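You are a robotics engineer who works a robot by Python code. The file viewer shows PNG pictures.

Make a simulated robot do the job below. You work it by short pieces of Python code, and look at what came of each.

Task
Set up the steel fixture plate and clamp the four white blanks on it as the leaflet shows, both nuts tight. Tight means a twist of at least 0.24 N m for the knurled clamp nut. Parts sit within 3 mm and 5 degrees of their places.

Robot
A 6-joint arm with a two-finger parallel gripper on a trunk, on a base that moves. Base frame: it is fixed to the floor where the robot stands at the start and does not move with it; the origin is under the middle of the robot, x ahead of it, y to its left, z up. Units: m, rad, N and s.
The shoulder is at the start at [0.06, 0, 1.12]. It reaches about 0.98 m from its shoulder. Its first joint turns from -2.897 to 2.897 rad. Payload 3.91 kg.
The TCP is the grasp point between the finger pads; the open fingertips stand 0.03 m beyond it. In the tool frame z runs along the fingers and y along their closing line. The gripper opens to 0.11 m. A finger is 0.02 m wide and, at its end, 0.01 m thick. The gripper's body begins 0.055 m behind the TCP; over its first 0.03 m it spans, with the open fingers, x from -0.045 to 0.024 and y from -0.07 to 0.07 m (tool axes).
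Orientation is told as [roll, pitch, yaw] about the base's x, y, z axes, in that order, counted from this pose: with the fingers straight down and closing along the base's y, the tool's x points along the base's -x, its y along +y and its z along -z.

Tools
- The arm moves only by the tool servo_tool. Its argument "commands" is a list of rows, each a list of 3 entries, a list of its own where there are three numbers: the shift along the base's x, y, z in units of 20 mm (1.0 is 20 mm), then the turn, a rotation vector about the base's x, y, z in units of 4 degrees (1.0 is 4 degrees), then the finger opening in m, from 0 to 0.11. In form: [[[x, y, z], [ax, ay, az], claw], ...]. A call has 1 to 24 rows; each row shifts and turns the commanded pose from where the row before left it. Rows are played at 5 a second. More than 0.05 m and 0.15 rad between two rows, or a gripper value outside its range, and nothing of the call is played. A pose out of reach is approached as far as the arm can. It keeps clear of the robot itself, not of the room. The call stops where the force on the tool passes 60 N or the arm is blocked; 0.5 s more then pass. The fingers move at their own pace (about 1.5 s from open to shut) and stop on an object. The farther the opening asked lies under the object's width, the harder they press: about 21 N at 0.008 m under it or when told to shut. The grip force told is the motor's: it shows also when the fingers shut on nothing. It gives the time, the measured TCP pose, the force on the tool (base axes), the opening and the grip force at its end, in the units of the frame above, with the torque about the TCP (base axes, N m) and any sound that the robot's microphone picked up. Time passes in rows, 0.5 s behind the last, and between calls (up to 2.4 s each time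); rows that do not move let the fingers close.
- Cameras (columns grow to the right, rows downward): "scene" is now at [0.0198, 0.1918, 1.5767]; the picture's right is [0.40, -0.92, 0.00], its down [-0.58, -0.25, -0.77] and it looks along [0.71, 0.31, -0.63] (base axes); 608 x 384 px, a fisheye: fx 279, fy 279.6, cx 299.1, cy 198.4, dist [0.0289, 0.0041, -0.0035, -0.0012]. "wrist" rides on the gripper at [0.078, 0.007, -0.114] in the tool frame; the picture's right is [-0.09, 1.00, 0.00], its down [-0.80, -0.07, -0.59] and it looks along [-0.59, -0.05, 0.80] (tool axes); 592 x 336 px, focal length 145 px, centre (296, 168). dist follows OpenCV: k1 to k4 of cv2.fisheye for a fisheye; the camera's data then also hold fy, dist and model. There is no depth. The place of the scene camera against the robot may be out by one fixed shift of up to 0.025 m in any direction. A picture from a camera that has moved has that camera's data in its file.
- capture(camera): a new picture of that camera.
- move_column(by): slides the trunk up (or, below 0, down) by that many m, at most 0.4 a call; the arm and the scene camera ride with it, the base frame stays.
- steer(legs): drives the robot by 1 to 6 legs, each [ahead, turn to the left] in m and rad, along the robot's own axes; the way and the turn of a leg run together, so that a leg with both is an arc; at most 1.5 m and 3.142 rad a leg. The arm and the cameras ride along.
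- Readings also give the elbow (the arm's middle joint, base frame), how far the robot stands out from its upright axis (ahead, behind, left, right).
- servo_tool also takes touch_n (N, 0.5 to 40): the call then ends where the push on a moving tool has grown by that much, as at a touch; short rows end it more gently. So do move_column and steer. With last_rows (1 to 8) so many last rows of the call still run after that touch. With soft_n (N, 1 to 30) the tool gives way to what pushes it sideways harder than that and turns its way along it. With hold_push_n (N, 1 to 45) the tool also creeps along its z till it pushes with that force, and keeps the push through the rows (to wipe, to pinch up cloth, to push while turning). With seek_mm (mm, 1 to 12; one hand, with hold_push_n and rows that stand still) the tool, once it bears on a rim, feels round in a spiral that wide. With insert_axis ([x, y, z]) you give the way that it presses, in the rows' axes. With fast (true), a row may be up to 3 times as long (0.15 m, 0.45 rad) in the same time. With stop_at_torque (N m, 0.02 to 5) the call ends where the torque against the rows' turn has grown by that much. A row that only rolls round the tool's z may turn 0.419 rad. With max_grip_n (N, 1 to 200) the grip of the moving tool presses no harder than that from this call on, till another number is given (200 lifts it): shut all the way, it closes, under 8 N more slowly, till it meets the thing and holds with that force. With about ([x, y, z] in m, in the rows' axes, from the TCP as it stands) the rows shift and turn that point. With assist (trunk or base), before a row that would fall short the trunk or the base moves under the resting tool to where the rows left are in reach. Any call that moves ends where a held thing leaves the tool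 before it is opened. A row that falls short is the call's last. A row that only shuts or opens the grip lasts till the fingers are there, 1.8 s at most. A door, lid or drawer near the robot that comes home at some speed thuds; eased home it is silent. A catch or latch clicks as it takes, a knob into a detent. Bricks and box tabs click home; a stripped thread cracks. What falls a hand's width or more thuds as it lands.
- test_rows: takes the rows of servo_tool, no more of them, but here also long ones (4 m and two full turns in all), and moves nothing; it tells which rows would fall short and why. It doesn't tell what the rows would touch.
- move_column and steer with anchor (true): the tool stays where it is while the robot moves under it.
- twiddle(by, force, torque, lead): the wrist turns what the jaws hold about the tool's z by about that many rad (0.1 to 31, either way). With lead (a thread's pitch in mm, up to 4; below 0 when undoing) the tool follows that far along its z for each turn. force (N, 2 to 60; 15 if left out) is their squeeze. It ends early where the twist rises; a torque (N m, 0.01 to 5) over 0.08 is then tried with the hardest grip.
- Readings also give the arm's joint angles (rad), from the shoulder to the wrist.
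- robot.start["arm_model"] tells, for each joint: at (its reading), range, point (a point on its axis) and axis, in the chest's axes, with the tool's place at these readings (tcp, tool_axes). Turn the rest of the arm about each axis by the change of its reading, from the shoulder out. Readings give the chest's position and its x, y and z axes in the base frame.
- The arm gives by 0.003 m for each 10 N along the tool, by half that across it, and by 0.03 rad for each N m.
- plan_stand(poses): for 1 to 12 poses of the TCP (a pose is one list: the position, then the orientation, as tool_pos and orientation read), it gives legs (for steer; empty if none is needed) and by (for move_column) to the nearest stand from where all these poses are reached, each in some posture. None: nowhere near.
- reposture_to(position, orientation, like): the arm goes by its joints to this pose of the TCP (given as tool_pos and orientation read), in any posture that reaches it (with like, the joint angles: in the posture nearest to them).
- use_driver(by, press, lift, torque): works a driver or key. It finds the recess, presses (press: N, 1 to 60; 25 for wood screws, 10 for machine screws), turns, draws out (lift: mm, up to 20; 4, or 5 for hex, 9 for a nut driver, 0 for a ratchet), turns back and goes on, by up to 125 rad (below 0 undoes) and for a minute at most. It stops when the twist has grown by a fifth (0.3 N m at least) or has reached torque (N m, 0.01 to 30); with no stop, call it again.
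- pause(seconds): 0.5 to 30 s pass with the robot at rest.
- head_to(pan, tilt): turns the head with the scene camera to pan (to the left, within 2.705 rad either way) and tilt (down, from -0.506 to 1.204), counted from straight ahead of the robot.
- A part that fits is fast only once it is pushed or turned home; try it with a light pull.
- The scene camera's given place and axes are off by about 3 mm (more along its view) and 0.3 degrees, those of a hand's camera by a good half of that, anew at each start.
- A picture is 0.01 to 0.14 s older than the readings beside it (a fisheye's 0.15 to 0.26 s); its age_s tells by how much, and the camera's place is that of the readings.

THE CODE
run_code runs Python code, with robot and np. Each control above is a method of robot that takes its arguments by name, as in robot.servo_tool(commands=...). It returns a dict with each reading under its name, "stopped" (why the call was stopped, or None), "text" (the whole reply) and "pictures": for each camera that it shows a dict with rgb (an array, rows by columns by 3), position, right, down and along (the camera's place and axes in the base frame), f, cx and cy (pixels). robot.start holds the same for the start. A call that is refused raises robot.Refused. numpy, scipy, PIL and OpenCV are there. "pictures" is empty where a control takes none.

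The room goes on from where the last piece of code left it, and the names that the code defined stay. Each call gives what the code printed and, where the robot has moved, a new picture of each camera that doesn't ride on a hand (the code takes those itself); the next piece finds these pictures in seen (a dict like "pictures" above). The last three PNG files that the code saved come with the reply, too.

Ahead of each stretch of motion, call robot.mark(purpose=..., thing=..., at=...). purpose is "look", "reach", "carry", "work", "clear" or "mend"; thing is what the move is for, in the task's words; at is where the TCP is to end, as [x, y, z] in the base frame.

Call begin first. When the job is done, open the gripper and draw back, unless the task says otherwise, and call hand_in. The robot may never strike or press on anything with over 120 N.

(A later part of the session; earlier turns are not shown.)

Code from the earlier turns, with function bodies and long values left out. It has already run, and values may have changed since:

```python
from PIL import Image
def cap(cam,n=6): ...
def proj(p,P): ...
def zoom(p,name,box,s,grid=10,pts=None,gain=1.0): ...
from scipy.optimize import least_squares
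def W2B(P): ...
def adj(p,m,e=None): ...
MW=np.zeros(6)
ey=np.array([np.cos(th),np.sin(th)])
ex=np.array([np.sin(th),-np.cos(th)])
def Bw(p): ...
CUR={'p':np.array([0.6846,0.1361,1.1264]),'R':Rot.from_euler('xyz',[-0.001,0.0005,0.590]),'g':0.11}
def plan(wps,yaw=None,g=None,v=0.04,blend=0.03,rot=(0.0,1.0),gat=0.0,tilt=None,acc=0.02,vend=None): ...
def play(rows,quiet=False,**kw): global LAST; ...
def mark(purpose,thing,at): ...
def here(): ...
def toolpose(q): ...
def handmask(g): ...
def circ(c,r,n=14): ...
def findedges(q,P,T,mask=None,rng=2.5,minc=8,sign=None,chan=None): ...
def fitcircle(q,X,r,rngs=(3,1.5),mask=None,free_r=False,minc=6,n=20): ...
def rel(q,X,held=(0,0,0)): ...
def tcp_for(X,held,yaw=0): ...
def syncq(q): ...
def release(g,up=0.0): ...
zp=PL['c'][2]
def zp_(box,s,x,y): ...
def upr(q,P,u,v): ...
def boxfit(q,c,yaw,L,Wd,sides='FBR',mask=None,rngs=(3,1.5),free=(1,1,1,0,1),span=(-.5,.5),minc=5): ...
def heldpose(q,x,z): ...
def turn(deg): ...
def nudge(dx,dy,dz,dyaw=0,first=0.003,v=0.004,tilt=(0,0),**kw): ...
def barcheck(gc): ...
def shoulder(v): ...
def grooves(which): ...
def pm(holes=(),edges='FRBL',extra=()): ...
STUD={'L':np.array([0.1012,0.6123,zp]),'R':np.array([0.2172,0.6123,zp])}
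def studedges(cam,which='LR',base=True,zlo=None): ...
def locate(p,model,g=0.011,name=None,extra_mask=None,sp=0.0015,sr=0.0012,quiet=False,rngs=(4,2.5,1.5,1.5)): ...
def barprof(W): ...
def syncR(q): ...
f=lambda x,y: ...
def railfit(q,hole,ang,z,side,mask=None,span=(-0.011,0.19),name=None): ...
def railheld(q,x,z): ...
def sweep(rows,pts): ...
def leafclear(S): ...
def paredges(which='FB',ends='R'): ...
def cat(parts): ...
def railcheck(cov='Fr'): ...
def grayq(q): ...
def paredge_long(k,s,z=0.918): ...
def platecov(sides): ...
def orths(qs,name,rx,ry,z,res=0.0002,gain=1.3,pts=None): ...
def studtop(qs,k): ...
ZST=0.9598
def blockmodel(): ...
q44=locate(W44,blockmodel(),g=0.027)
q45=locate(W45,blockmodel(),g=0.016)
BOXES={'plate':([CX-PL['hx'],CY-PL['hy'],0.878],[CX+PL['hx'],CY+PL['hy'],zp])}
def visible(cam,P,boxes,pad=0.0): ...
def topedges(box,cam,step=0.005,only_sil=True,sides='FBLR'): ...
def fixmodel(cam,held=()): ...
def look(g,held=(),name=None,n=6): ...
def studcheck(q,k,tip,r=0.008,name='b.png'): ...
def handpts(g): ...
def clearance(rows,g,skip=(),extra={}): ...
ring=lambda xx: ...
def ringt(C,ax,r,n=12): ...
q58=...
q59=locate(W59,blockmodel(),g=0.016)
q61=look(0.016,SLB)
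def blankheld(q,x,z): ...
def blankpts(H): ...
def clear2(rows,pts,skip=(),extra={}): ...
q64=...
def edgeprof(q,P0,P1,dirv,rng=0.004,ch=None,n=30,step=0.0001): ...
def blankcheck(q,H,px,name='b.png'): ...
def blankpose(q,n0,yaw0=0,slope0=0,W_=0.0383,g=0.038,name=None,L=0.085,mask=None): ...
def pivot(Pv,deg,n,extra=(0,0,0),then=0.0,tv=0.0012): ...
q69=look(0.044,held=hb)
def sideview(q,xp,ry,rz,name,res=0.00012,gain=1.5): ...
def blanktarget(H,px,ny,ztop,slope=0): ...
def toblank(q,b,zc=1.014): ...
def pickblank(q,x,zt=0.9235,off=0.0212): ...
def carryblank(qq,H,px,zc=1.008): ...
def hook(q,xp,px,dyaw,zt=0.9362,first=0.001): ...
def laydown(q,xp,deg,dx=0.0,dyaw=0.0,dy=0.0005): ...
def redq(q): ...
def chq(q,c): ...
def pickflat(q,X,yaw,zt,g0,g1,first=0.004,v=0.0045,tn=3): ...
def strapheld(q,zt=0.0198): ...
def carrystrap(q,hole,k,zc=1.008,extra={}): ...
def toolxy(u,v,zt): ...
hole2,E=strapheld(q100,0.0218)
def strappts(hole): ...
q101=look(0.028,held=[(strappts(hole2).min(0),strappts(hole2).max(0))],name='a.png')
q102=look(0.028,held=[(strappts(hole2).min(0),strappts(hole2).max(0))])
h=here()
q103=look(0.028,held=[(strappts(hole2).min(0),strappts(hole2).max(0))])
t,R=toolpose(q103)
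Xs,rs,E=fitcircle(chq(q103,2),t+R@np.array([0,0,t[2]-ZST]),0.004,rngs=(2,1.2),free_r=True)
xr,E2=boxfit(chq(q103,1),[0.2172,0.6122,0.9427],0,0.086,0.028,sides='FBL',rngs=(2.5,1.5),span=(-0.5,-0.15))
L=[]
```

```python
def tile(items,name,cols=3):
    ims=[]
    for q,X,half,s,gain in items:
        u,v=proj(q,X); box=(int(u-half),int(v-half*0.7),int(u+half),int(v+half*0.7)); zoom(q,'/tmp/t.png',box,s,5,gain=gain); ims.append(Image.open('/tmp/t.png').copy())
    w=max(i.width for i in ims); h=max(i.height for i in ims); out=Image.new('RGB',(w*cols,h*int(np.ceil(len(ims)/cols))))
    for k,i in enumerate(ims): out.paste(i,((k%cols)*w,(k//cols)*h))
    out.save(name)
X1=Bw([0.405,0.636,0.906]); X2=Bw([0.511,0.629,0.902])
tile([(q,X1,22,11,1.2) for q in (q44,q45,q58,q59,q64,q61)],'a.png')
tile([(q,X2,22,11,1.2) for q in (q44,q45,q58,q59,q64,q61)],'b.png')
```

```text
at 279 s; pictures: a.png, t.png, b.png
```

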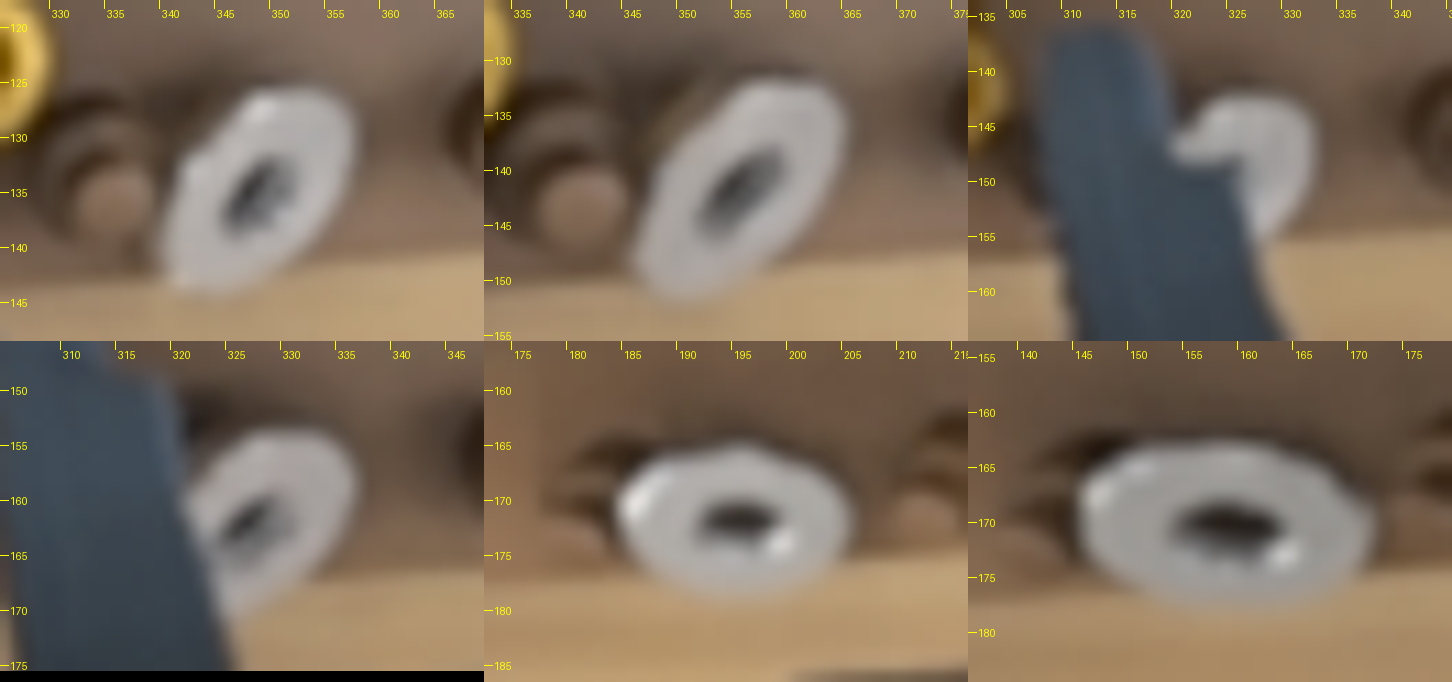

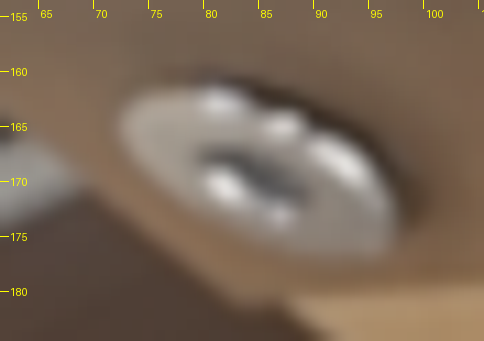

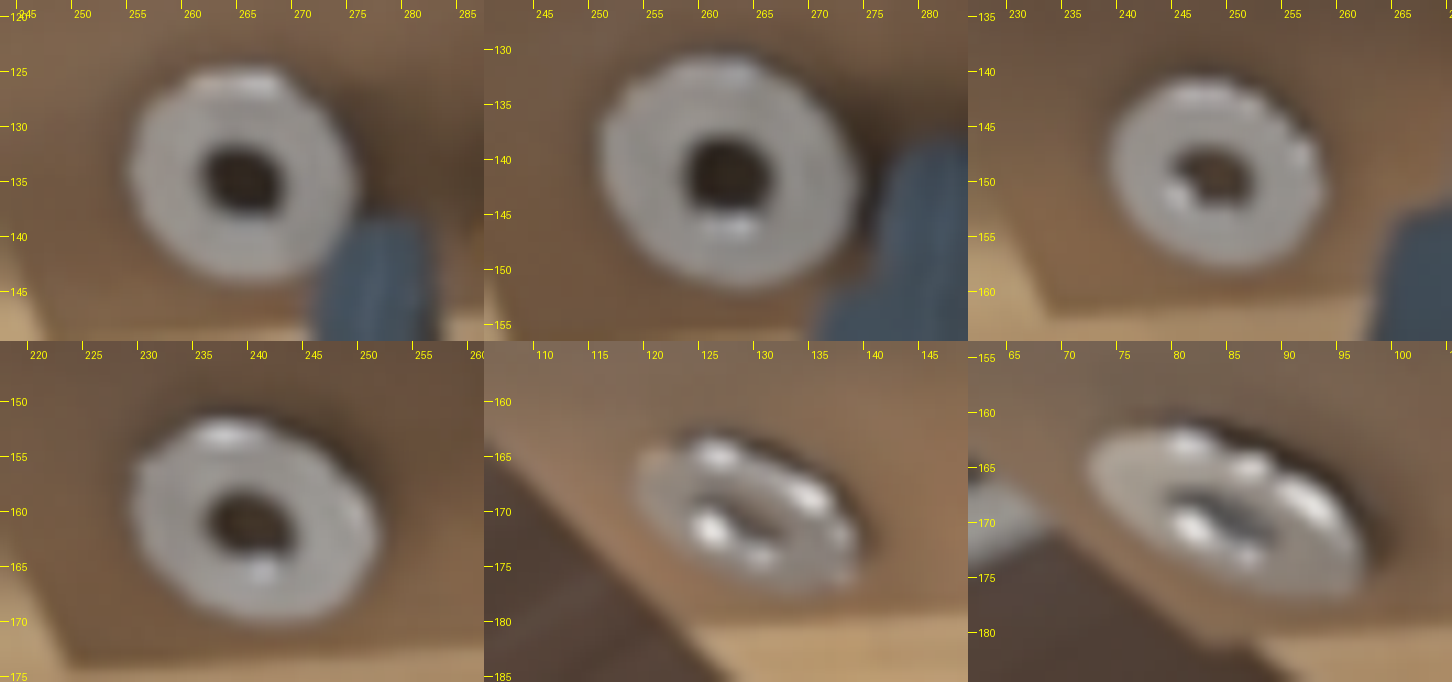

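```python
def discpts(x,r,n=32):
    nz=np.array([x[3],x[4],1.0]); nz/=np.linalg.norm(nz); u=np.cross([0,1,0],nz); u/=np.linalg.norm(u); v=np.cross(nz,u); a=np.arange(n)*2*np.pi/n
    U=np.cos(a)[:,None]*u+np.sin(a)[:,None]*v; T=-np.sin(a)[:,None]*u+np.cos(a)[:,None]*v
    B=np.array([np.r_[ex,0],np.r_[ey,0],[0,0,1]])
    return (x[:3]+r*U)@B,T@B,U@B,nz@B
def fitdisc(qs,x0,r0,gs,rngs=(3,2,1.3),pri=(.01,.01,.01,1,1,.002),minc=8):
    x=np.r_[x0,r0].astype(float); x00=x.copy()
    for rng in rngs:
        obs=[]
        for q,g in zip(qs,gs):
            P,T,U,nz=discpts(x,x[5]); I,E,N=findedges(chq(q,2),P,T,handmask(g),rng=rng,minc=minc); obs.append((I,E,N))
        f=lambda x: np.r_[np.concatenate([np.sum((proj(q,discpts(x,x[5])[0][I])-E)*N,1)/0.4 for q,(I,E,N) in zip(qs,obs) if len(I)]),(x-x00)/np.array(pri)]
        o=least_squares(f,x,x_scale=[.001]*3+[.05]*2+[.001],loss='cauchy'); x=o.x
    print('centre',np.round(x[:3]*1000,1),'tilt',round(np.degrees(np.arctan(np.hypot(x[3],x[4]))),1),'normal toward',round(np.degrees(np.arctan2(x[4],x[3])),1),'dia',round(x[5]*2000,1),'n',[len(o_[0]) for o_ in obs],'rms',np.round(np.median(abs(o.fun[:-6]))*.6,2))
    return x,obs
qs=[q44,q45,q64,q61,q69,q59]; gs=[0.03,0.03,0.038,0.016,0.044,0.027]
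w1,o1=fitdisc(qs,[0.405,0.636,0.906,-0.5,0],0.0135,gs)
w2,o2=fitdisc(qs,[0.511,0.629,0.902,0,0],0.0135,gs)
def tile2(items,name,cols=3):
    ims=[]
    for q,X,half,s,pts in items:
        u,v=proj(q,X); box=(int(u-half),int(v-half*0.7),int(u+half),int(v+half*0.7)); zoom(q,'/tmp/t.jpg',box,s,5,gain=1.3,pts=pts); ims.append(Image.open('/tmp/t.jpg').copy())
    w=max(i.width for i in ims); h=max(i.height for i in ims); out=Image.new('RGB',(w*cols,h*int(np.ceil(len(ims)/cols))))
    for k,i in enumerate(ims): out.paste(i,((k%cols)*w,(k//cols)*h))
    out.save(name)
peg=lambda q: np.r_[proj(q,circ(Bw([0.4233,0.633,0.912]),0.004,10)[0]),proj(q,circ(Bw([0.4233,0.633,0.905]),0.007,10)[0])]
tile2([(q,Bw(w1[:3]),24,10,np.r_[proj(q,discpts(w1,w1[5])[0]),peg(q)]) for q in qs],'a.png')
tile2([(q,Bw(w2[:3]),24,10,proj(q,discpts(w2,w2[5])[0])) for q in qs],'b.png')
```

```text
centre [404.8 636.8 906.4] tilt 24.4 normal toward 162.9 dia 25.9 n [32, 32, 31, 32, 24, 0] rms 0.28
centre [512.  629.6 900.7] tilt 3.3 normal toward -136.4 dia 26.0 n [21, 17, 28, 30, 31, 27] rms 0.29
at 279 s; pictures: a.png, b.png
```

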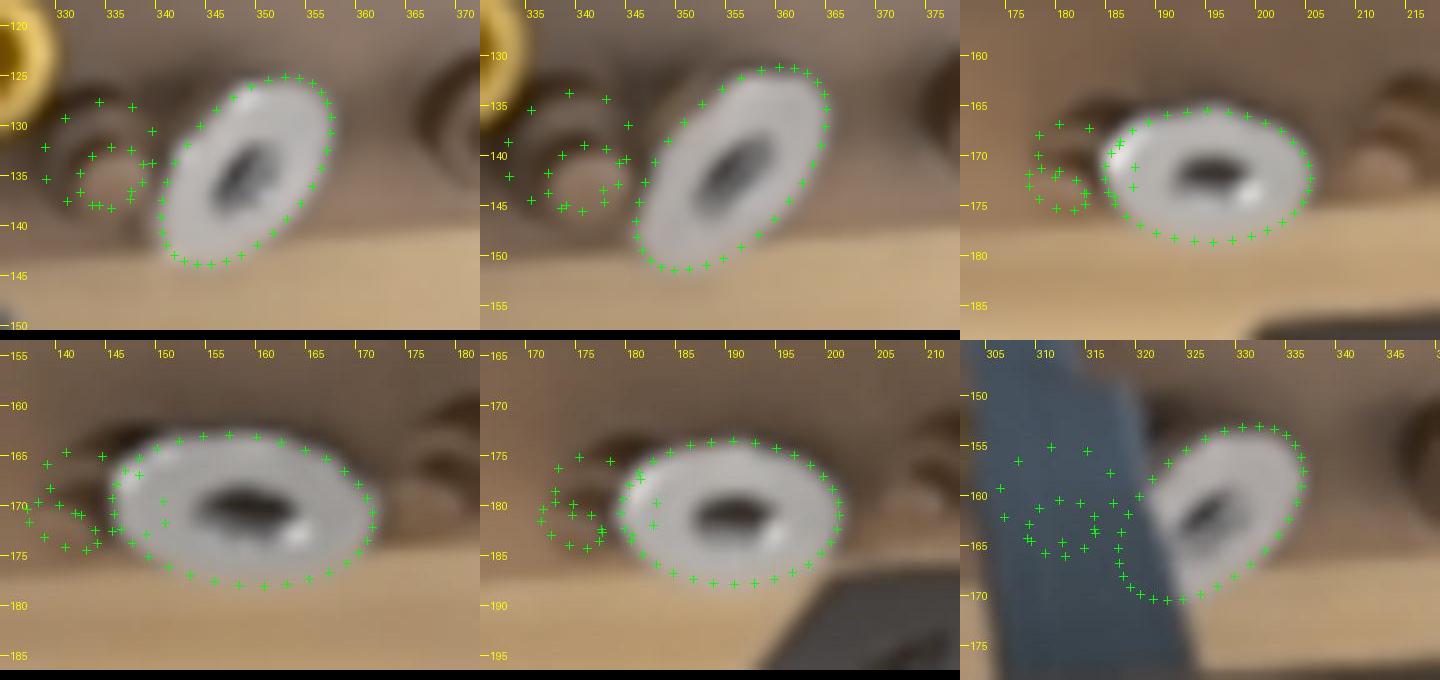

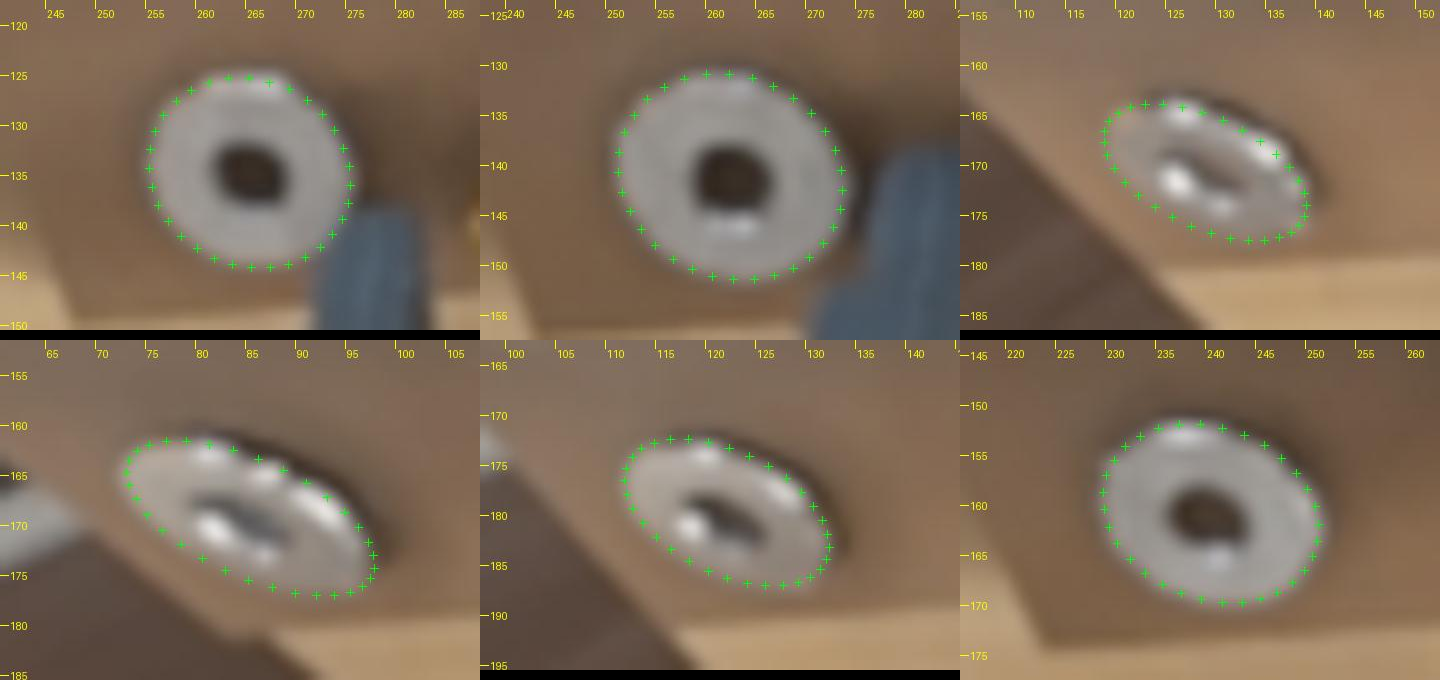

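```python
nw=np.array([w1[3],w1[4],1.0]); nw/=np.linalg.norm(nw); ax=np.cross([0,0,1],nw); tl=ax[:2]/np.linalg.norm(ax)*np.degrees(np.arccos(nw[2])); yw1=np.degrees(np.arctan2(w1[4],w1[3]))-90
Tg=w1[:3]+nw*(0.0318-0.004); Th=Tg+nw*0.013; print(tl,yw1,np.round(Tg*1000,1))
BLK={'block':([0.355,0.573,0.878],[0.543,0.650,0.898]),'peg1':([0.366,0.626,0.898],[0.380,0.640,0.915]),'peg2':([0.4163,0.626,0.898],[0.4303,0.640,0.915])}
syncq(q103); syncR(q103); h=here()
rows=plan([[h[0],h[1],1.022],[0.30,0.64,1.02],Th+nw*0.05,Th],yaw=yw1,tilt=tl,g=0.037,v=0.04,blend=0.03,rot=(0.15,0.85))
c=clearance(rows,0.037,extra=BLK); print(len(rows)); tr=robot.test_rows(commands=rows)['text']; print(tr)
assert c>0.003 and 'every row' in tr
mark('clear','red strap',[h[0],h[1],1.01]); release(0.037)
mark('reach','washer',Tg); play(rows)
W104=cap('wrist',6); q104=adj(W104,MW); zoom(q104,'a.png',(0,0,592,336),2,50)
print(np.round(W2B(toolpose(q104)[0])*1000,1))
zoom(q104,'b.png',(255,105,340,180),12,10,pts=proj(q104,discpts(w1,w1[5])[0]))
```

```text
[ -7.1803507 -23.2916715] 72.8665290258937 [393.8 640.1 931.7]
{'strapL': 3.3, 'peg1': 5.3, 'blank1': 6.5, 'blank2': 6.6, 'sleeveL': 12.9} lowest 913.0 leaflet 179
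11
every row is in reach
t 282.1 stop: None | tcp B [385.6 640.1 943.3] cmd [388.7 641.7 943.6] rpy [ 0.   24.35 72.68] F(B) [-0.5  0.7  0. ] T(B) [ 0.02 -0.    0.01] w 0.0367 gf 0.1
   > joints allow a turn about the tool's z of: [4.014, -1.745]
[387.  640.7 944.7]
at 282 s; pictures: scene, a.png, b.png
```

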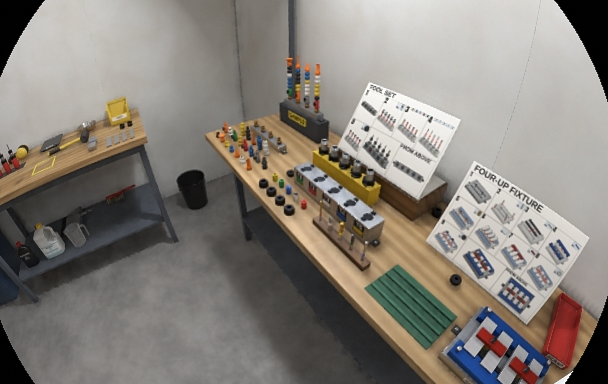

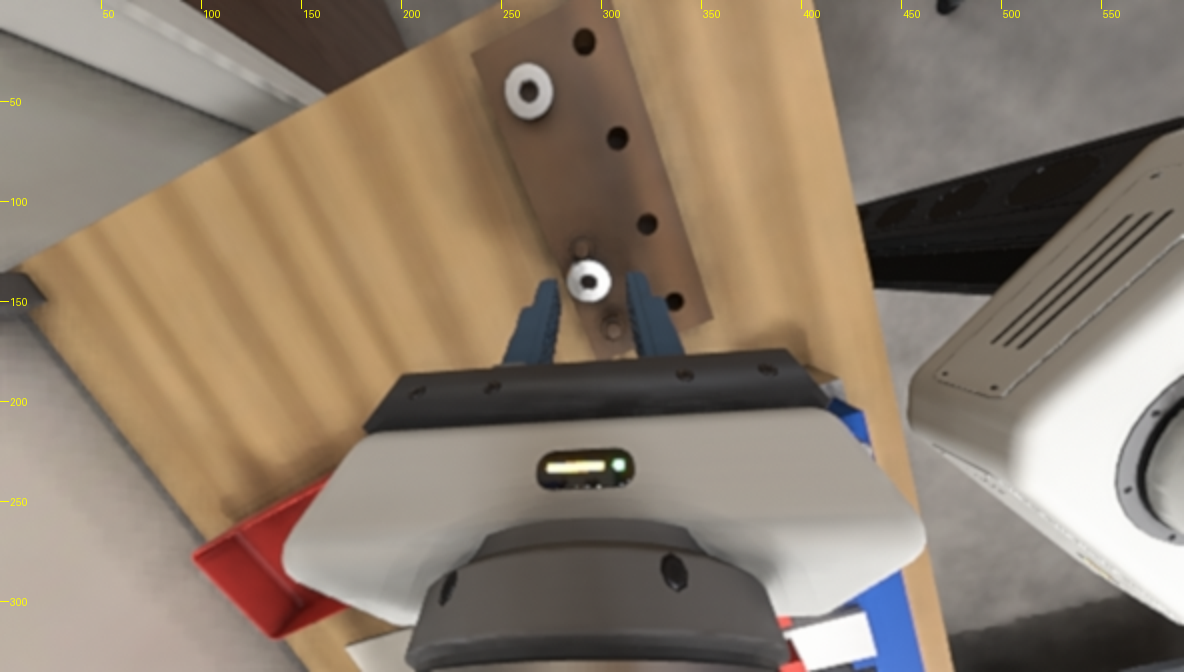

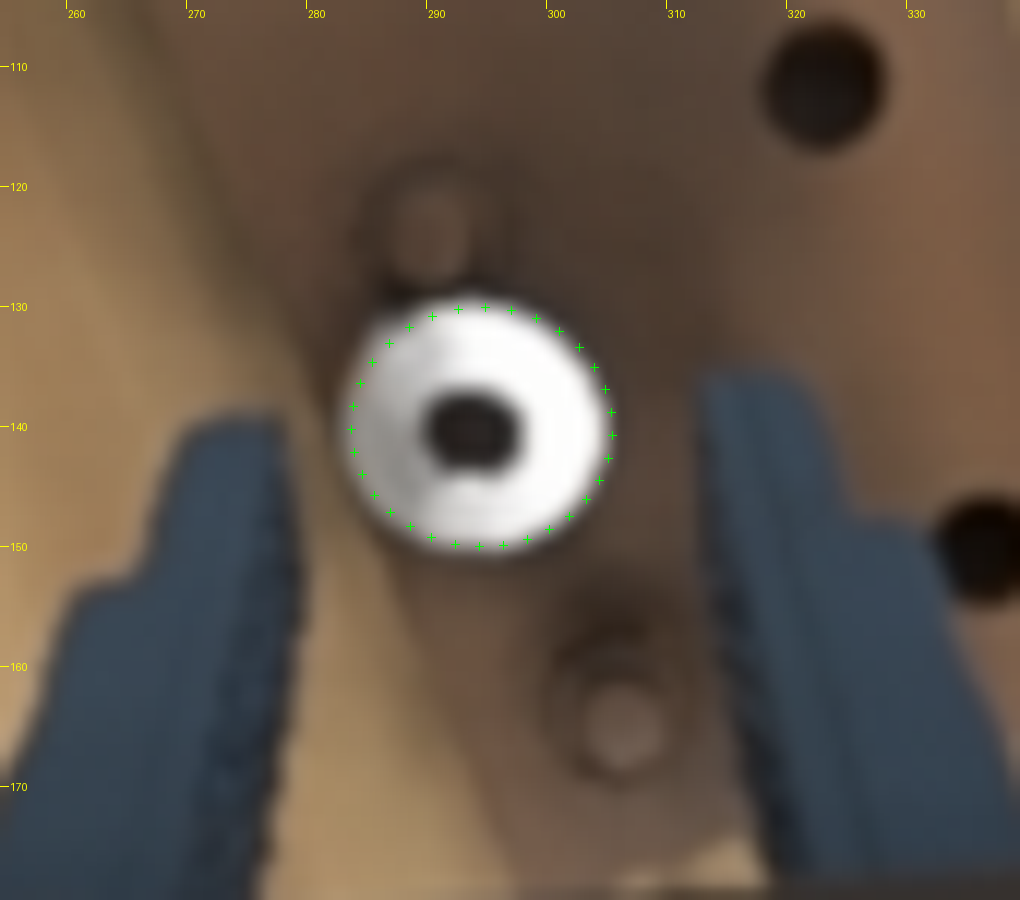

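```python
q104=locate(W104,blockmodel(),g=0.02,rngs=(4,2.5,1.5)); q104['rgb']=W104['rgb']
w1b,_=fitdisc([q44,q45,q64,q61,q69,q104,q104],w1[:5],0.0132,[0.03,0.03,0.038,0.016,0.044,0.037,0.037])
w1c,_=fitdisc([q104],w1b[:5],0.0132,[0.037],pri=(.003,.003,1e-5,1e-4,1e-4,.002))
w2b,_=fitdisc([q44,q45,q64,q61,q69,q59,q104],w2[:5],0.013,[0.03,0.03,0.038,0.016,0.044,0.027,0.037],pri=(.01,.01,.01,1e-3,1e-3,.002))
w2b,_=fitdisc([q44,q45,q64,q61,q69,q59,q104],np.r_[w2[:3],0,0],0.013,[0.03,0.03,0.038,0.016,0.044,0.027,0.037],pri=(.01,.01,.01,1e-3,1e-3,.002))
t,R=toolpose(q104); print('washer in tool',np.round(R.T@(Bw(w1c[:3])-t)*1000,2), 'normal in tool',np.round(R.T@discpts(w1b,0.013)[3],3))
Xh,rh,E=fitcircle(chq(q104,2),Bw(w2b[:3]),0.0047,free_r=True); print('w2 hole',np.round(W2B(Xh)*1000,1),rh*2000)
```

```text
edges 54 rms px 0.13 corr [-0.6 -0.5  1.1 -0.2  0.1  0.2  0.1] tool [387.1 639.9 945.8] [1.000e-02 2.426e+01 7.263e+01]
centre [405.  636.8 906.3] tilt 23.7 normal toward 160.9 dia 26.1 n [32, 32, 31, 32, 24, 30, 30] rms 0.22
centre [405.3 636.9 906.3] tilt 23.7 normal toward 160.9 dia 26.3 n [29] rms 0.15
centre [512.  629.4 900.8] tilt 3.3 normal toward -136.5 dia 25.8 n [21, 17, 27, 30, 31, 28, 32] rms 0.39
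centre [511.9 629.5 900.8] tilt 0.0 normal toward -157.0 dia 26.4 n [21, 17, 30, 32, 32, 27, 32] rms 0.45
washer in tool [ 0.42 -2.54 43.51] normal in tool [ 0.01  -0.012 -1.   ]
w2 hole [512.4 628.8 900.8] 10.472704058045771
at 282 s; pictures: none, as the robot has not moved
```

```python
syncq(q104); syncR(q104); t,R=toolpose(q104)
ds=[R@np.array([0.0004,-0.0024,0.003])]+[R@np.array([0,0,0.0033])]*4
r=play([[[float(a) for a in d/0.02],[0,0,0],CUR['g']] for d in ds],touch_n=2.5)
W105=cap('wrist',6); q105=locate(W105,blockmodel(),g=0.02,rngs=(4,2.5,1.5)); q105['rgb']=W105['rgb']
w1d,_=fitdisc([q105],w1c[:5],0.0131,[0.037],pri=(.003,.003,1e-5,1e-4,1e-4,.002)); t,R=toolpose(q105); wt=R.T@(Bw(w1d[:3])-t); print('washer in tool',np.round(wt*1000,2))
zoom(q105,'b.png',(255,105,340,180),12,10,pts=proj(q105,discpts(w1d,w1d[5])[0]))
```

```text
t 284.0 stop: stopped in row 5: the force on the tool changed by as much as was asked; the commanded pose now lies on the row's line, as far along as the tool got | tcp B [393.3 642.2 929.1] cmd [393.3 642.2 929.1] rpy [6.000e-02 2.435e+01 7.268e+01] F(B) [ 0.  -1.1  1.3] T(B) [ 0.   -0.04  0.  ] w 0.0367 gf 0.3
   > joints allow a turn about the tool's z of: [4.014, -1.92]
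   > stopped in row 5: the force on the tool changed by as much as was asked; the commanded pose now lies on the row's line, as far along as the tool got
edges 56 rms px 0.14 corr [-2.3  0.5  1.6 -0.1  0.3  0.4  0.1] tool [393.9 640.9 931.1] [4.000e-02 2.438e+01 7.260e+01]
centre [405.5 636.8 906.3] tilt 23.7 normal toward 160.9 dia 26.4 n [29] rms 0.25
washer in tool [ 0.99  0.42 27.66]
at 284 s; pictures: scene, b.png
```

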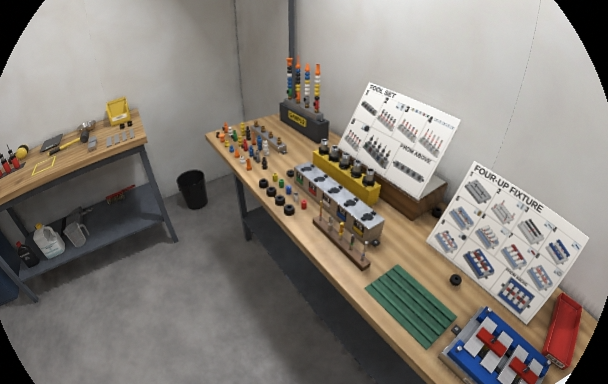

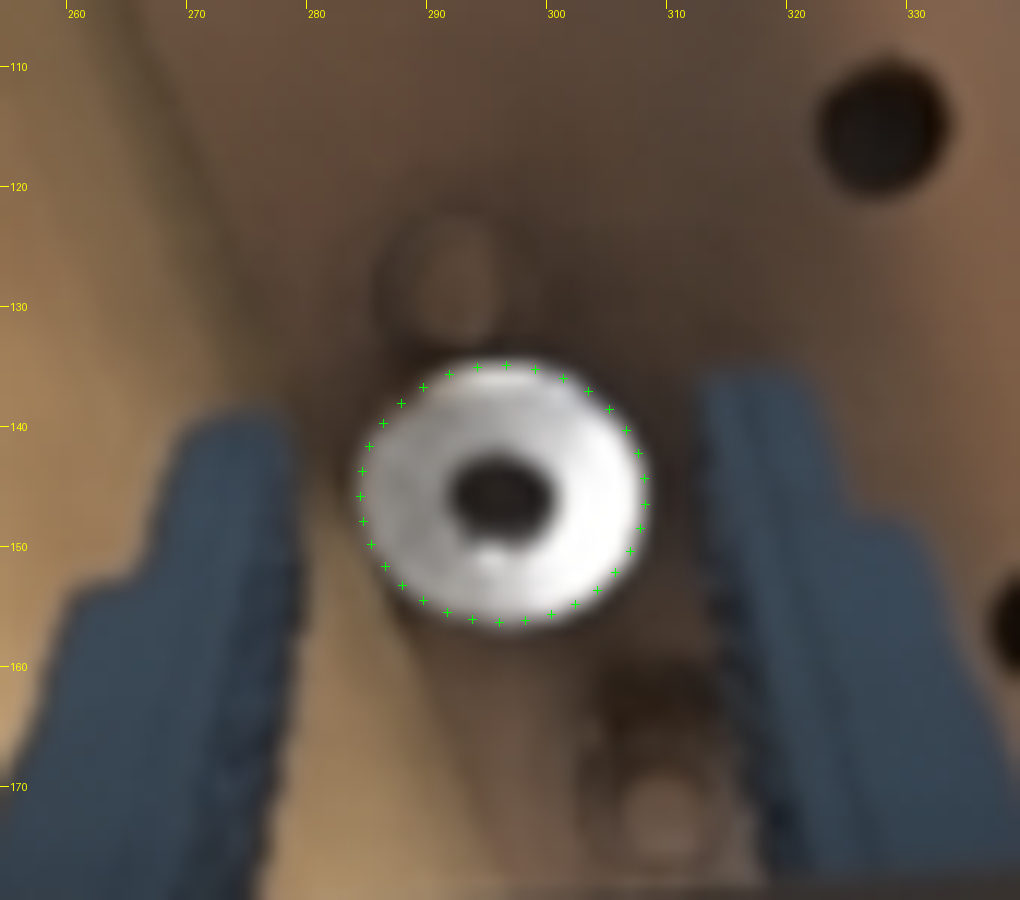

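```python
r=play([[[0,0,0],[0,0,0],0.0]]*2); assert 0.022<r['gripper_width']<0.028
syncq(q105); syncR(q105); t,R=toolpose(q105)
mark('carry','washer',[STUD['L'][0],STUD['L'][1],0.975])
r=play([[[float(a) for a in R@np.array([0,0,-d])/0.02],[0,0,0],0.0] for d in (0.003,0.006,0.006)])
W106=cap('wrist',6); q106=adj(W106,MW)
def washerheld(q,x0=(0.001,0,0.0277),name='b.png',zp_=0.0007,tp=0.2):
    t,R=toolpose(q); x=np.r_[x0,0,0]; x00=x.copy(); gq=chq(q,2)
    def mod(x,r,n=28):
        nz=np.array([x[3],x[4],1.0]); nz/=np.linalg.norm(nz); u=np.cross([0,1,0],nz); u/=np.linalg.norm(u); v=np.cross(nz,u); a=np.arange(n)*2*np.pi/n
        return t+(x[:3]+r*(np.cos(a)[:,None]*u+np.sin(a)[:,None]*v))@R.T,(-np.sin(a)[:,None]*u+np.cos(a)[:,None]*v)@R.T
    for rng in (3,2,1.3):
        P,T=mod(x,0.01315); I,E,N=findedges(gq,P,T,None,rng=rng,minc=8)
        o=least_squares(lambda x: np.r_[np.sum((proj(q,mod(x,0.01315)[0][I])-E)*N,1)/0.4,(x-x00)/np.array([.005,.002,zp_,tp,0.03])],x,x_scale=[.001]*3+[.05]*2,loss='cauchy'); x=o.x
    print('washer in tool',np.round(x[:3]*1000,2),'tilt',np.round(np.degrees(np.arctan(x[3:5])),1),'n',len(I))
    zoom(q,name,(265,115,330,175),16,10,pts=E); return x
wh=washerheld(q106)
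```

```text
t 284.9 stop: None | tcp B [393.3 642.3 929.2] cmd [393.3 642.2 929.1] rpy [ 0.   24.35 72.62] F(B) [-0.6 -0.6  0.9] T(B) [0.04 0.02 0.  ] w 0.0234 gf 21.2
   > mean force: [-0.15, 0.13, 0.78]
   > joints allow a turn about the tool's z of: [4.014, -1.92]
t 285.9 stop: None | tcp B [388.3 643.8 944.4] cmd [388.  642.8 944.8] rpy [ 0.   24.47 72.79] F(B) [ 0.3  0.5 -0.7] T(B) [-0.03  0.02 -0.02] w 0.0234 gf 21.0
   > joints allow a turn about the tool's z of: [4.014, -1.745]
washer in tool [ 0.95  0.37 27.91] tilt [-3.1 -0.3] n 27
at 286 s; pictures: scene, b.png
```

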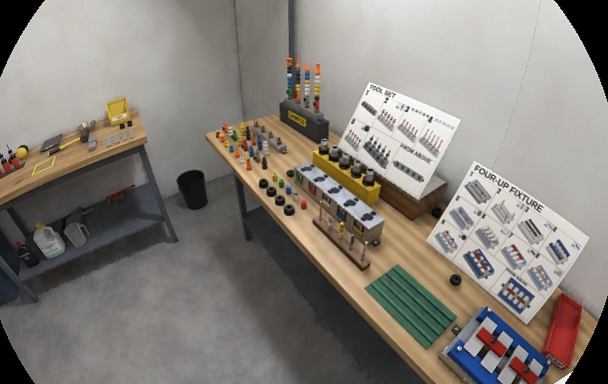

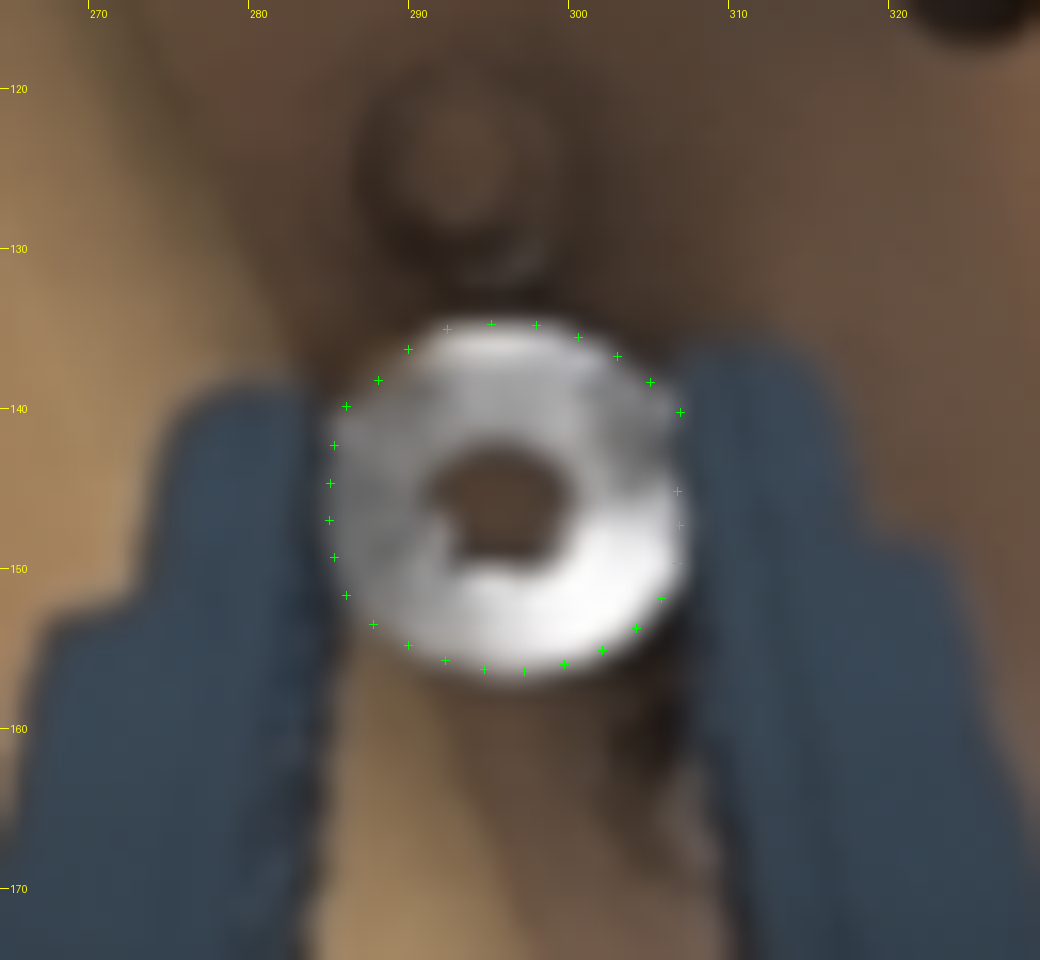

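```python
wtip=np.array([0.0003,0.0001,0.031])
def discpts_t(tip,r,th_): return np.array([tip+[r*np.cos(a),r*np.sin(a),-c] for a in np.linspace(0,2*np.pi,16) for c in (0,th_)]+[tip])
T=tcp_for(Bw(STUD['L']+[0,0,ZST-zp+0.004]),wtip,90); h=here()
rows=plan([[h[0]-0.02,h[1],0.995],[0.26,0.615,1.010],[T[0],T[1],1.014],T],yaw=90,v=0.026,blend=0.03,acc=0.009,rot=(0.03,0.6))
c=min(clearance(rows,0.024,extra=BLK),clear2(rows,discpts_t(wtip,0.013,0.003),extra=BLK)); print(len(rows),np.round(T*1000,1)); assert c>0.002
r=play(rows); assert not r['stopped']
hbw=[(np.array([-0.014,-0.014,0.027]),np.array([0.014,0.014,0.032]))]
q107=look(0.024,held=hbw,name='a.png'); wh=washerheld(q107)
print('shift needed',np.round(rel(q107,Bw(STUD['L']+[0,0,ZST-zp]),wtip)*1000,2))
```

```text
{'peg1': 4.9, 'studL': 9.9, 'peg2': 12.9, 'block': 17.6, 'studR': 22.5} lowest 915.6 leaflet 201
held {'studL': 4.0, 'peg1': 6.6, 'peg2': 9.1, 'block': 14.8, 'studR': 19.5}
16 [100.8 612.4 994.8]
t 289.6 stop: None | tcp B [101.1 614.5 993.9] cmd [100.8 612.4 994.8] rpy [-6.000e-02  6.000e-02  9.032e+01] F(B) [ 0.7 -0.2  0. ] T(B) [0.01 0.   0.01] w 0.0234 gf 21.3
   > joints allow a turn about the tool's z of: [4.363, -1.396]
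edges 144 rms px 0.17 corr [ 1.1 -0.4 -0.5 -0.  -0.2  0.   0.1] tool [103.4 614.  993.7] [4.000e-02 7.000e-02 9.031e+01]
washer in tool [ 0.59 -0.14 27.85] tilt [-1.1  0.6] n 28
shift needed [-2.61 -1.55 -2.89]
at 290 s; pictures: scene, a.png, b.png
```

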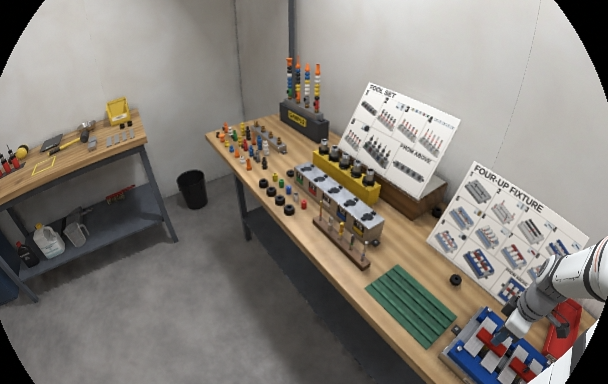

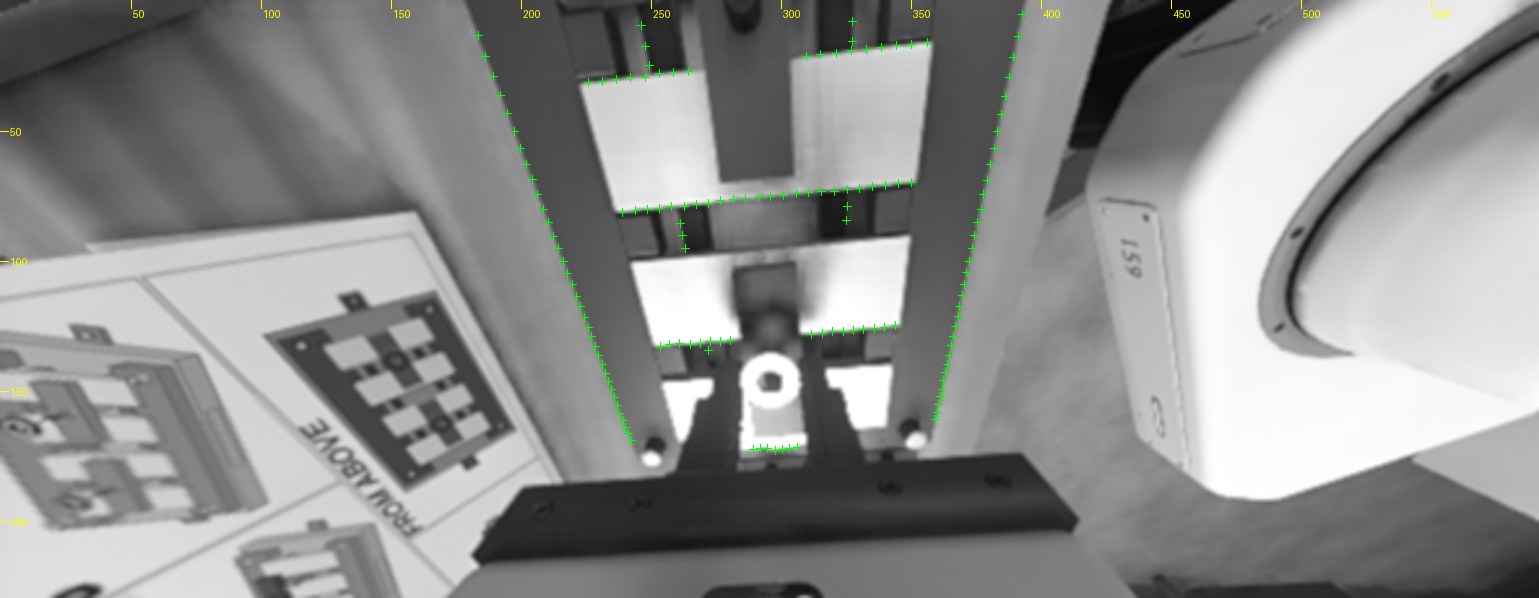

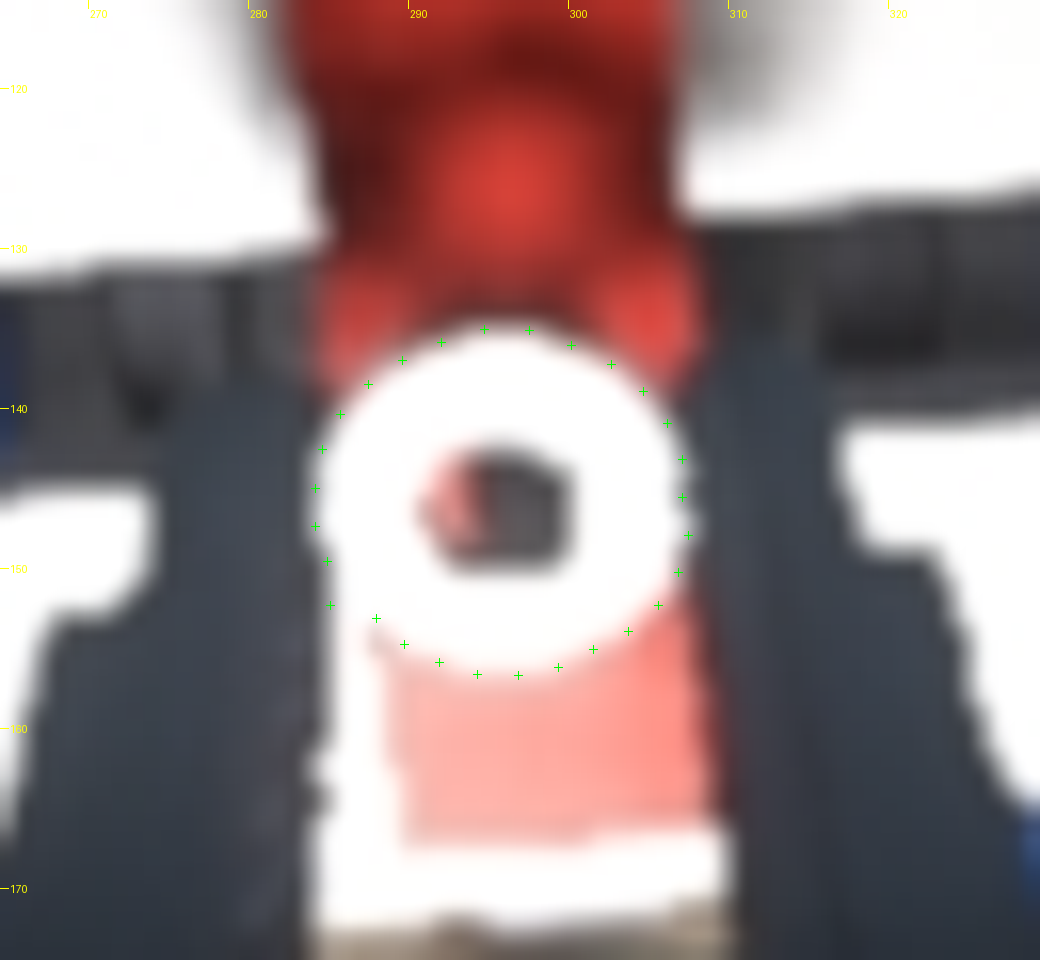

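```python
syncq(q107); h=here()
rows=[[[float(a) for a in Bw([-0.0024,-0.0014,-0.0003])/0.02],[0,0,0],0.0],[[0,0,-0.0015/0.02],[0,0,0],0.0]]+[[[0,0,-0.0033/0.02],[0,0,0],0.0]]*6
r=play(rows,touch_n=5)
q108=look(0.024,held=hbw); wh=washerheld(q108)
print('shift needed',np.round(rel(q108,Bw(STUD['L']+[0,0,ZST-zp]),wtip)*1000,2))
```

```text
t 291.8 stop: stopped in row 8: the force on the tool changed by as much as was asked; the commanded pose now lies on the row's line, as far along as the tool got | tcp B [ 97.8 612.4 977.1] cmd [ 97.8 612.4 977.1] rpy [-6.000e-02  6.000e-02  9.032e+01] F(B) [-0.3  0.6  1.2] T(B) [-0.    0.01  0.03] w 0.0234 gf 21.1
   > joints allow a turn about the tool's z of: [4.363, -1.396]
   > stopped in row 8: the force on the tool changed by as much as was asked; the commanded pose now lies on the row's line, as far along as the tool got
edges 138 rms px 0.24 corr [ 1.6 -0.7 -0.3 -0.  -0.3  0.5  0.1] tool [100.4 612.3 976.8] [2.000e-02 7.000e-02 9.023e+01]
washer in tool [ 0.5  -0.2  27.81] tilt [-1.2  0.2] n 28
shift needed [ 0.35  0.16 14.01]
at 292 s; pictures: scene, b.png
```

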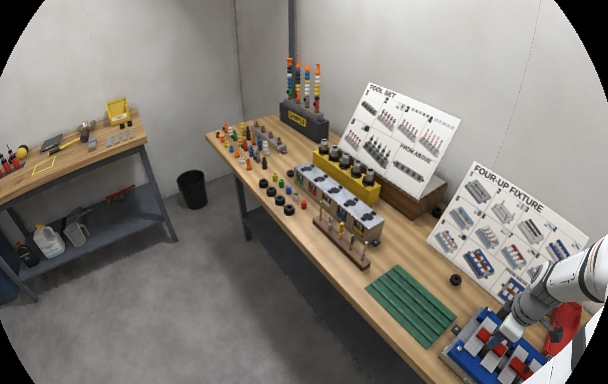

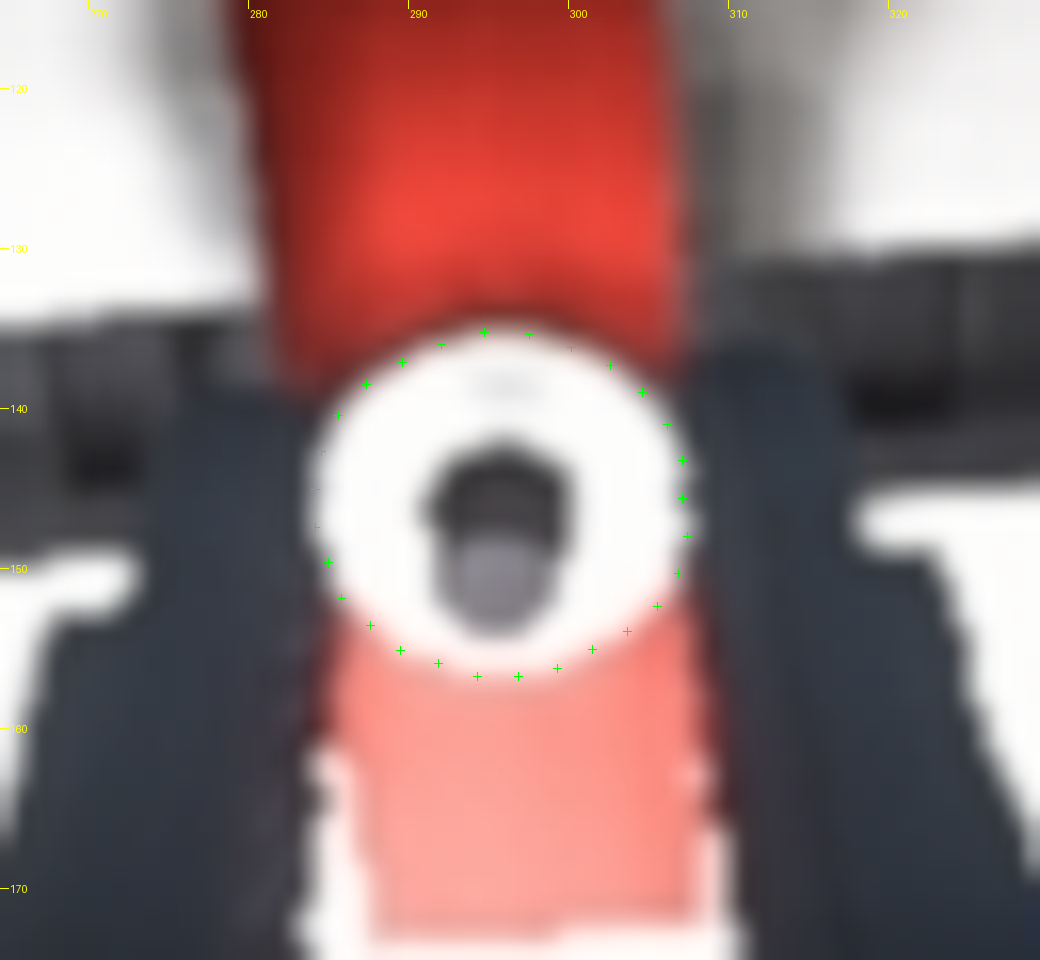

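```python
syncq(q108); h=here()
mark('work','washer',[h[0],h[1],0.9745])
r=nudge(0.0,0.0,-0.0065,first=0.0013,v=0.0013,touch_n=10)
q109=look(0.024,held=hbw); wh=washerheld(q109)
xr,E2=boxfit(chq(q109,1),[0.1011,0.6125,0.9427],0,0.086,0.028,sides='FBRL',rngs=(2.5,1.5),span=(0.2,0.5),free=(1,1,1,1,1))
```

```text
t 293.3 stop: stopped in row 5: the force on the tool changed by as much as was asked; the commanded pose now lies on the row's line, as far along as the tool got | tcp B [ 97.8 612.4 977.1] cmd [ 97.8 612.4 977.1] rpy [-6.000e-02  6.000e-02  9.032e+01] F(B) [-0.5  0.3  1. ] T(B) [-0.    0.04 -0.01] w 0.0234 gf 21.2
   > joints allow a turn about the tool's z of: [4.363, -1.396]
   > stopped in row 5: the force on the tool changed by as much as was asked; the commanded pose now lies on the row's line, as far along as the tool got
edges 136 rms px 0.24 corr [ 1.6 -0.8 -0.4  0.  -0.2  0.5  0.1] tool [100.4 612.2 976.7] [4.000e-02 6.000e-02 9.024e+01]
washer in tool [ 0.53 -0.2  27.79] tilt [-1.   0.3] n 28
box [102.27 613.02] yaw 0.6 L,W [87.9 27.7] n 32 rms 0.17
at 293 s; pictures: scene, b.png
```

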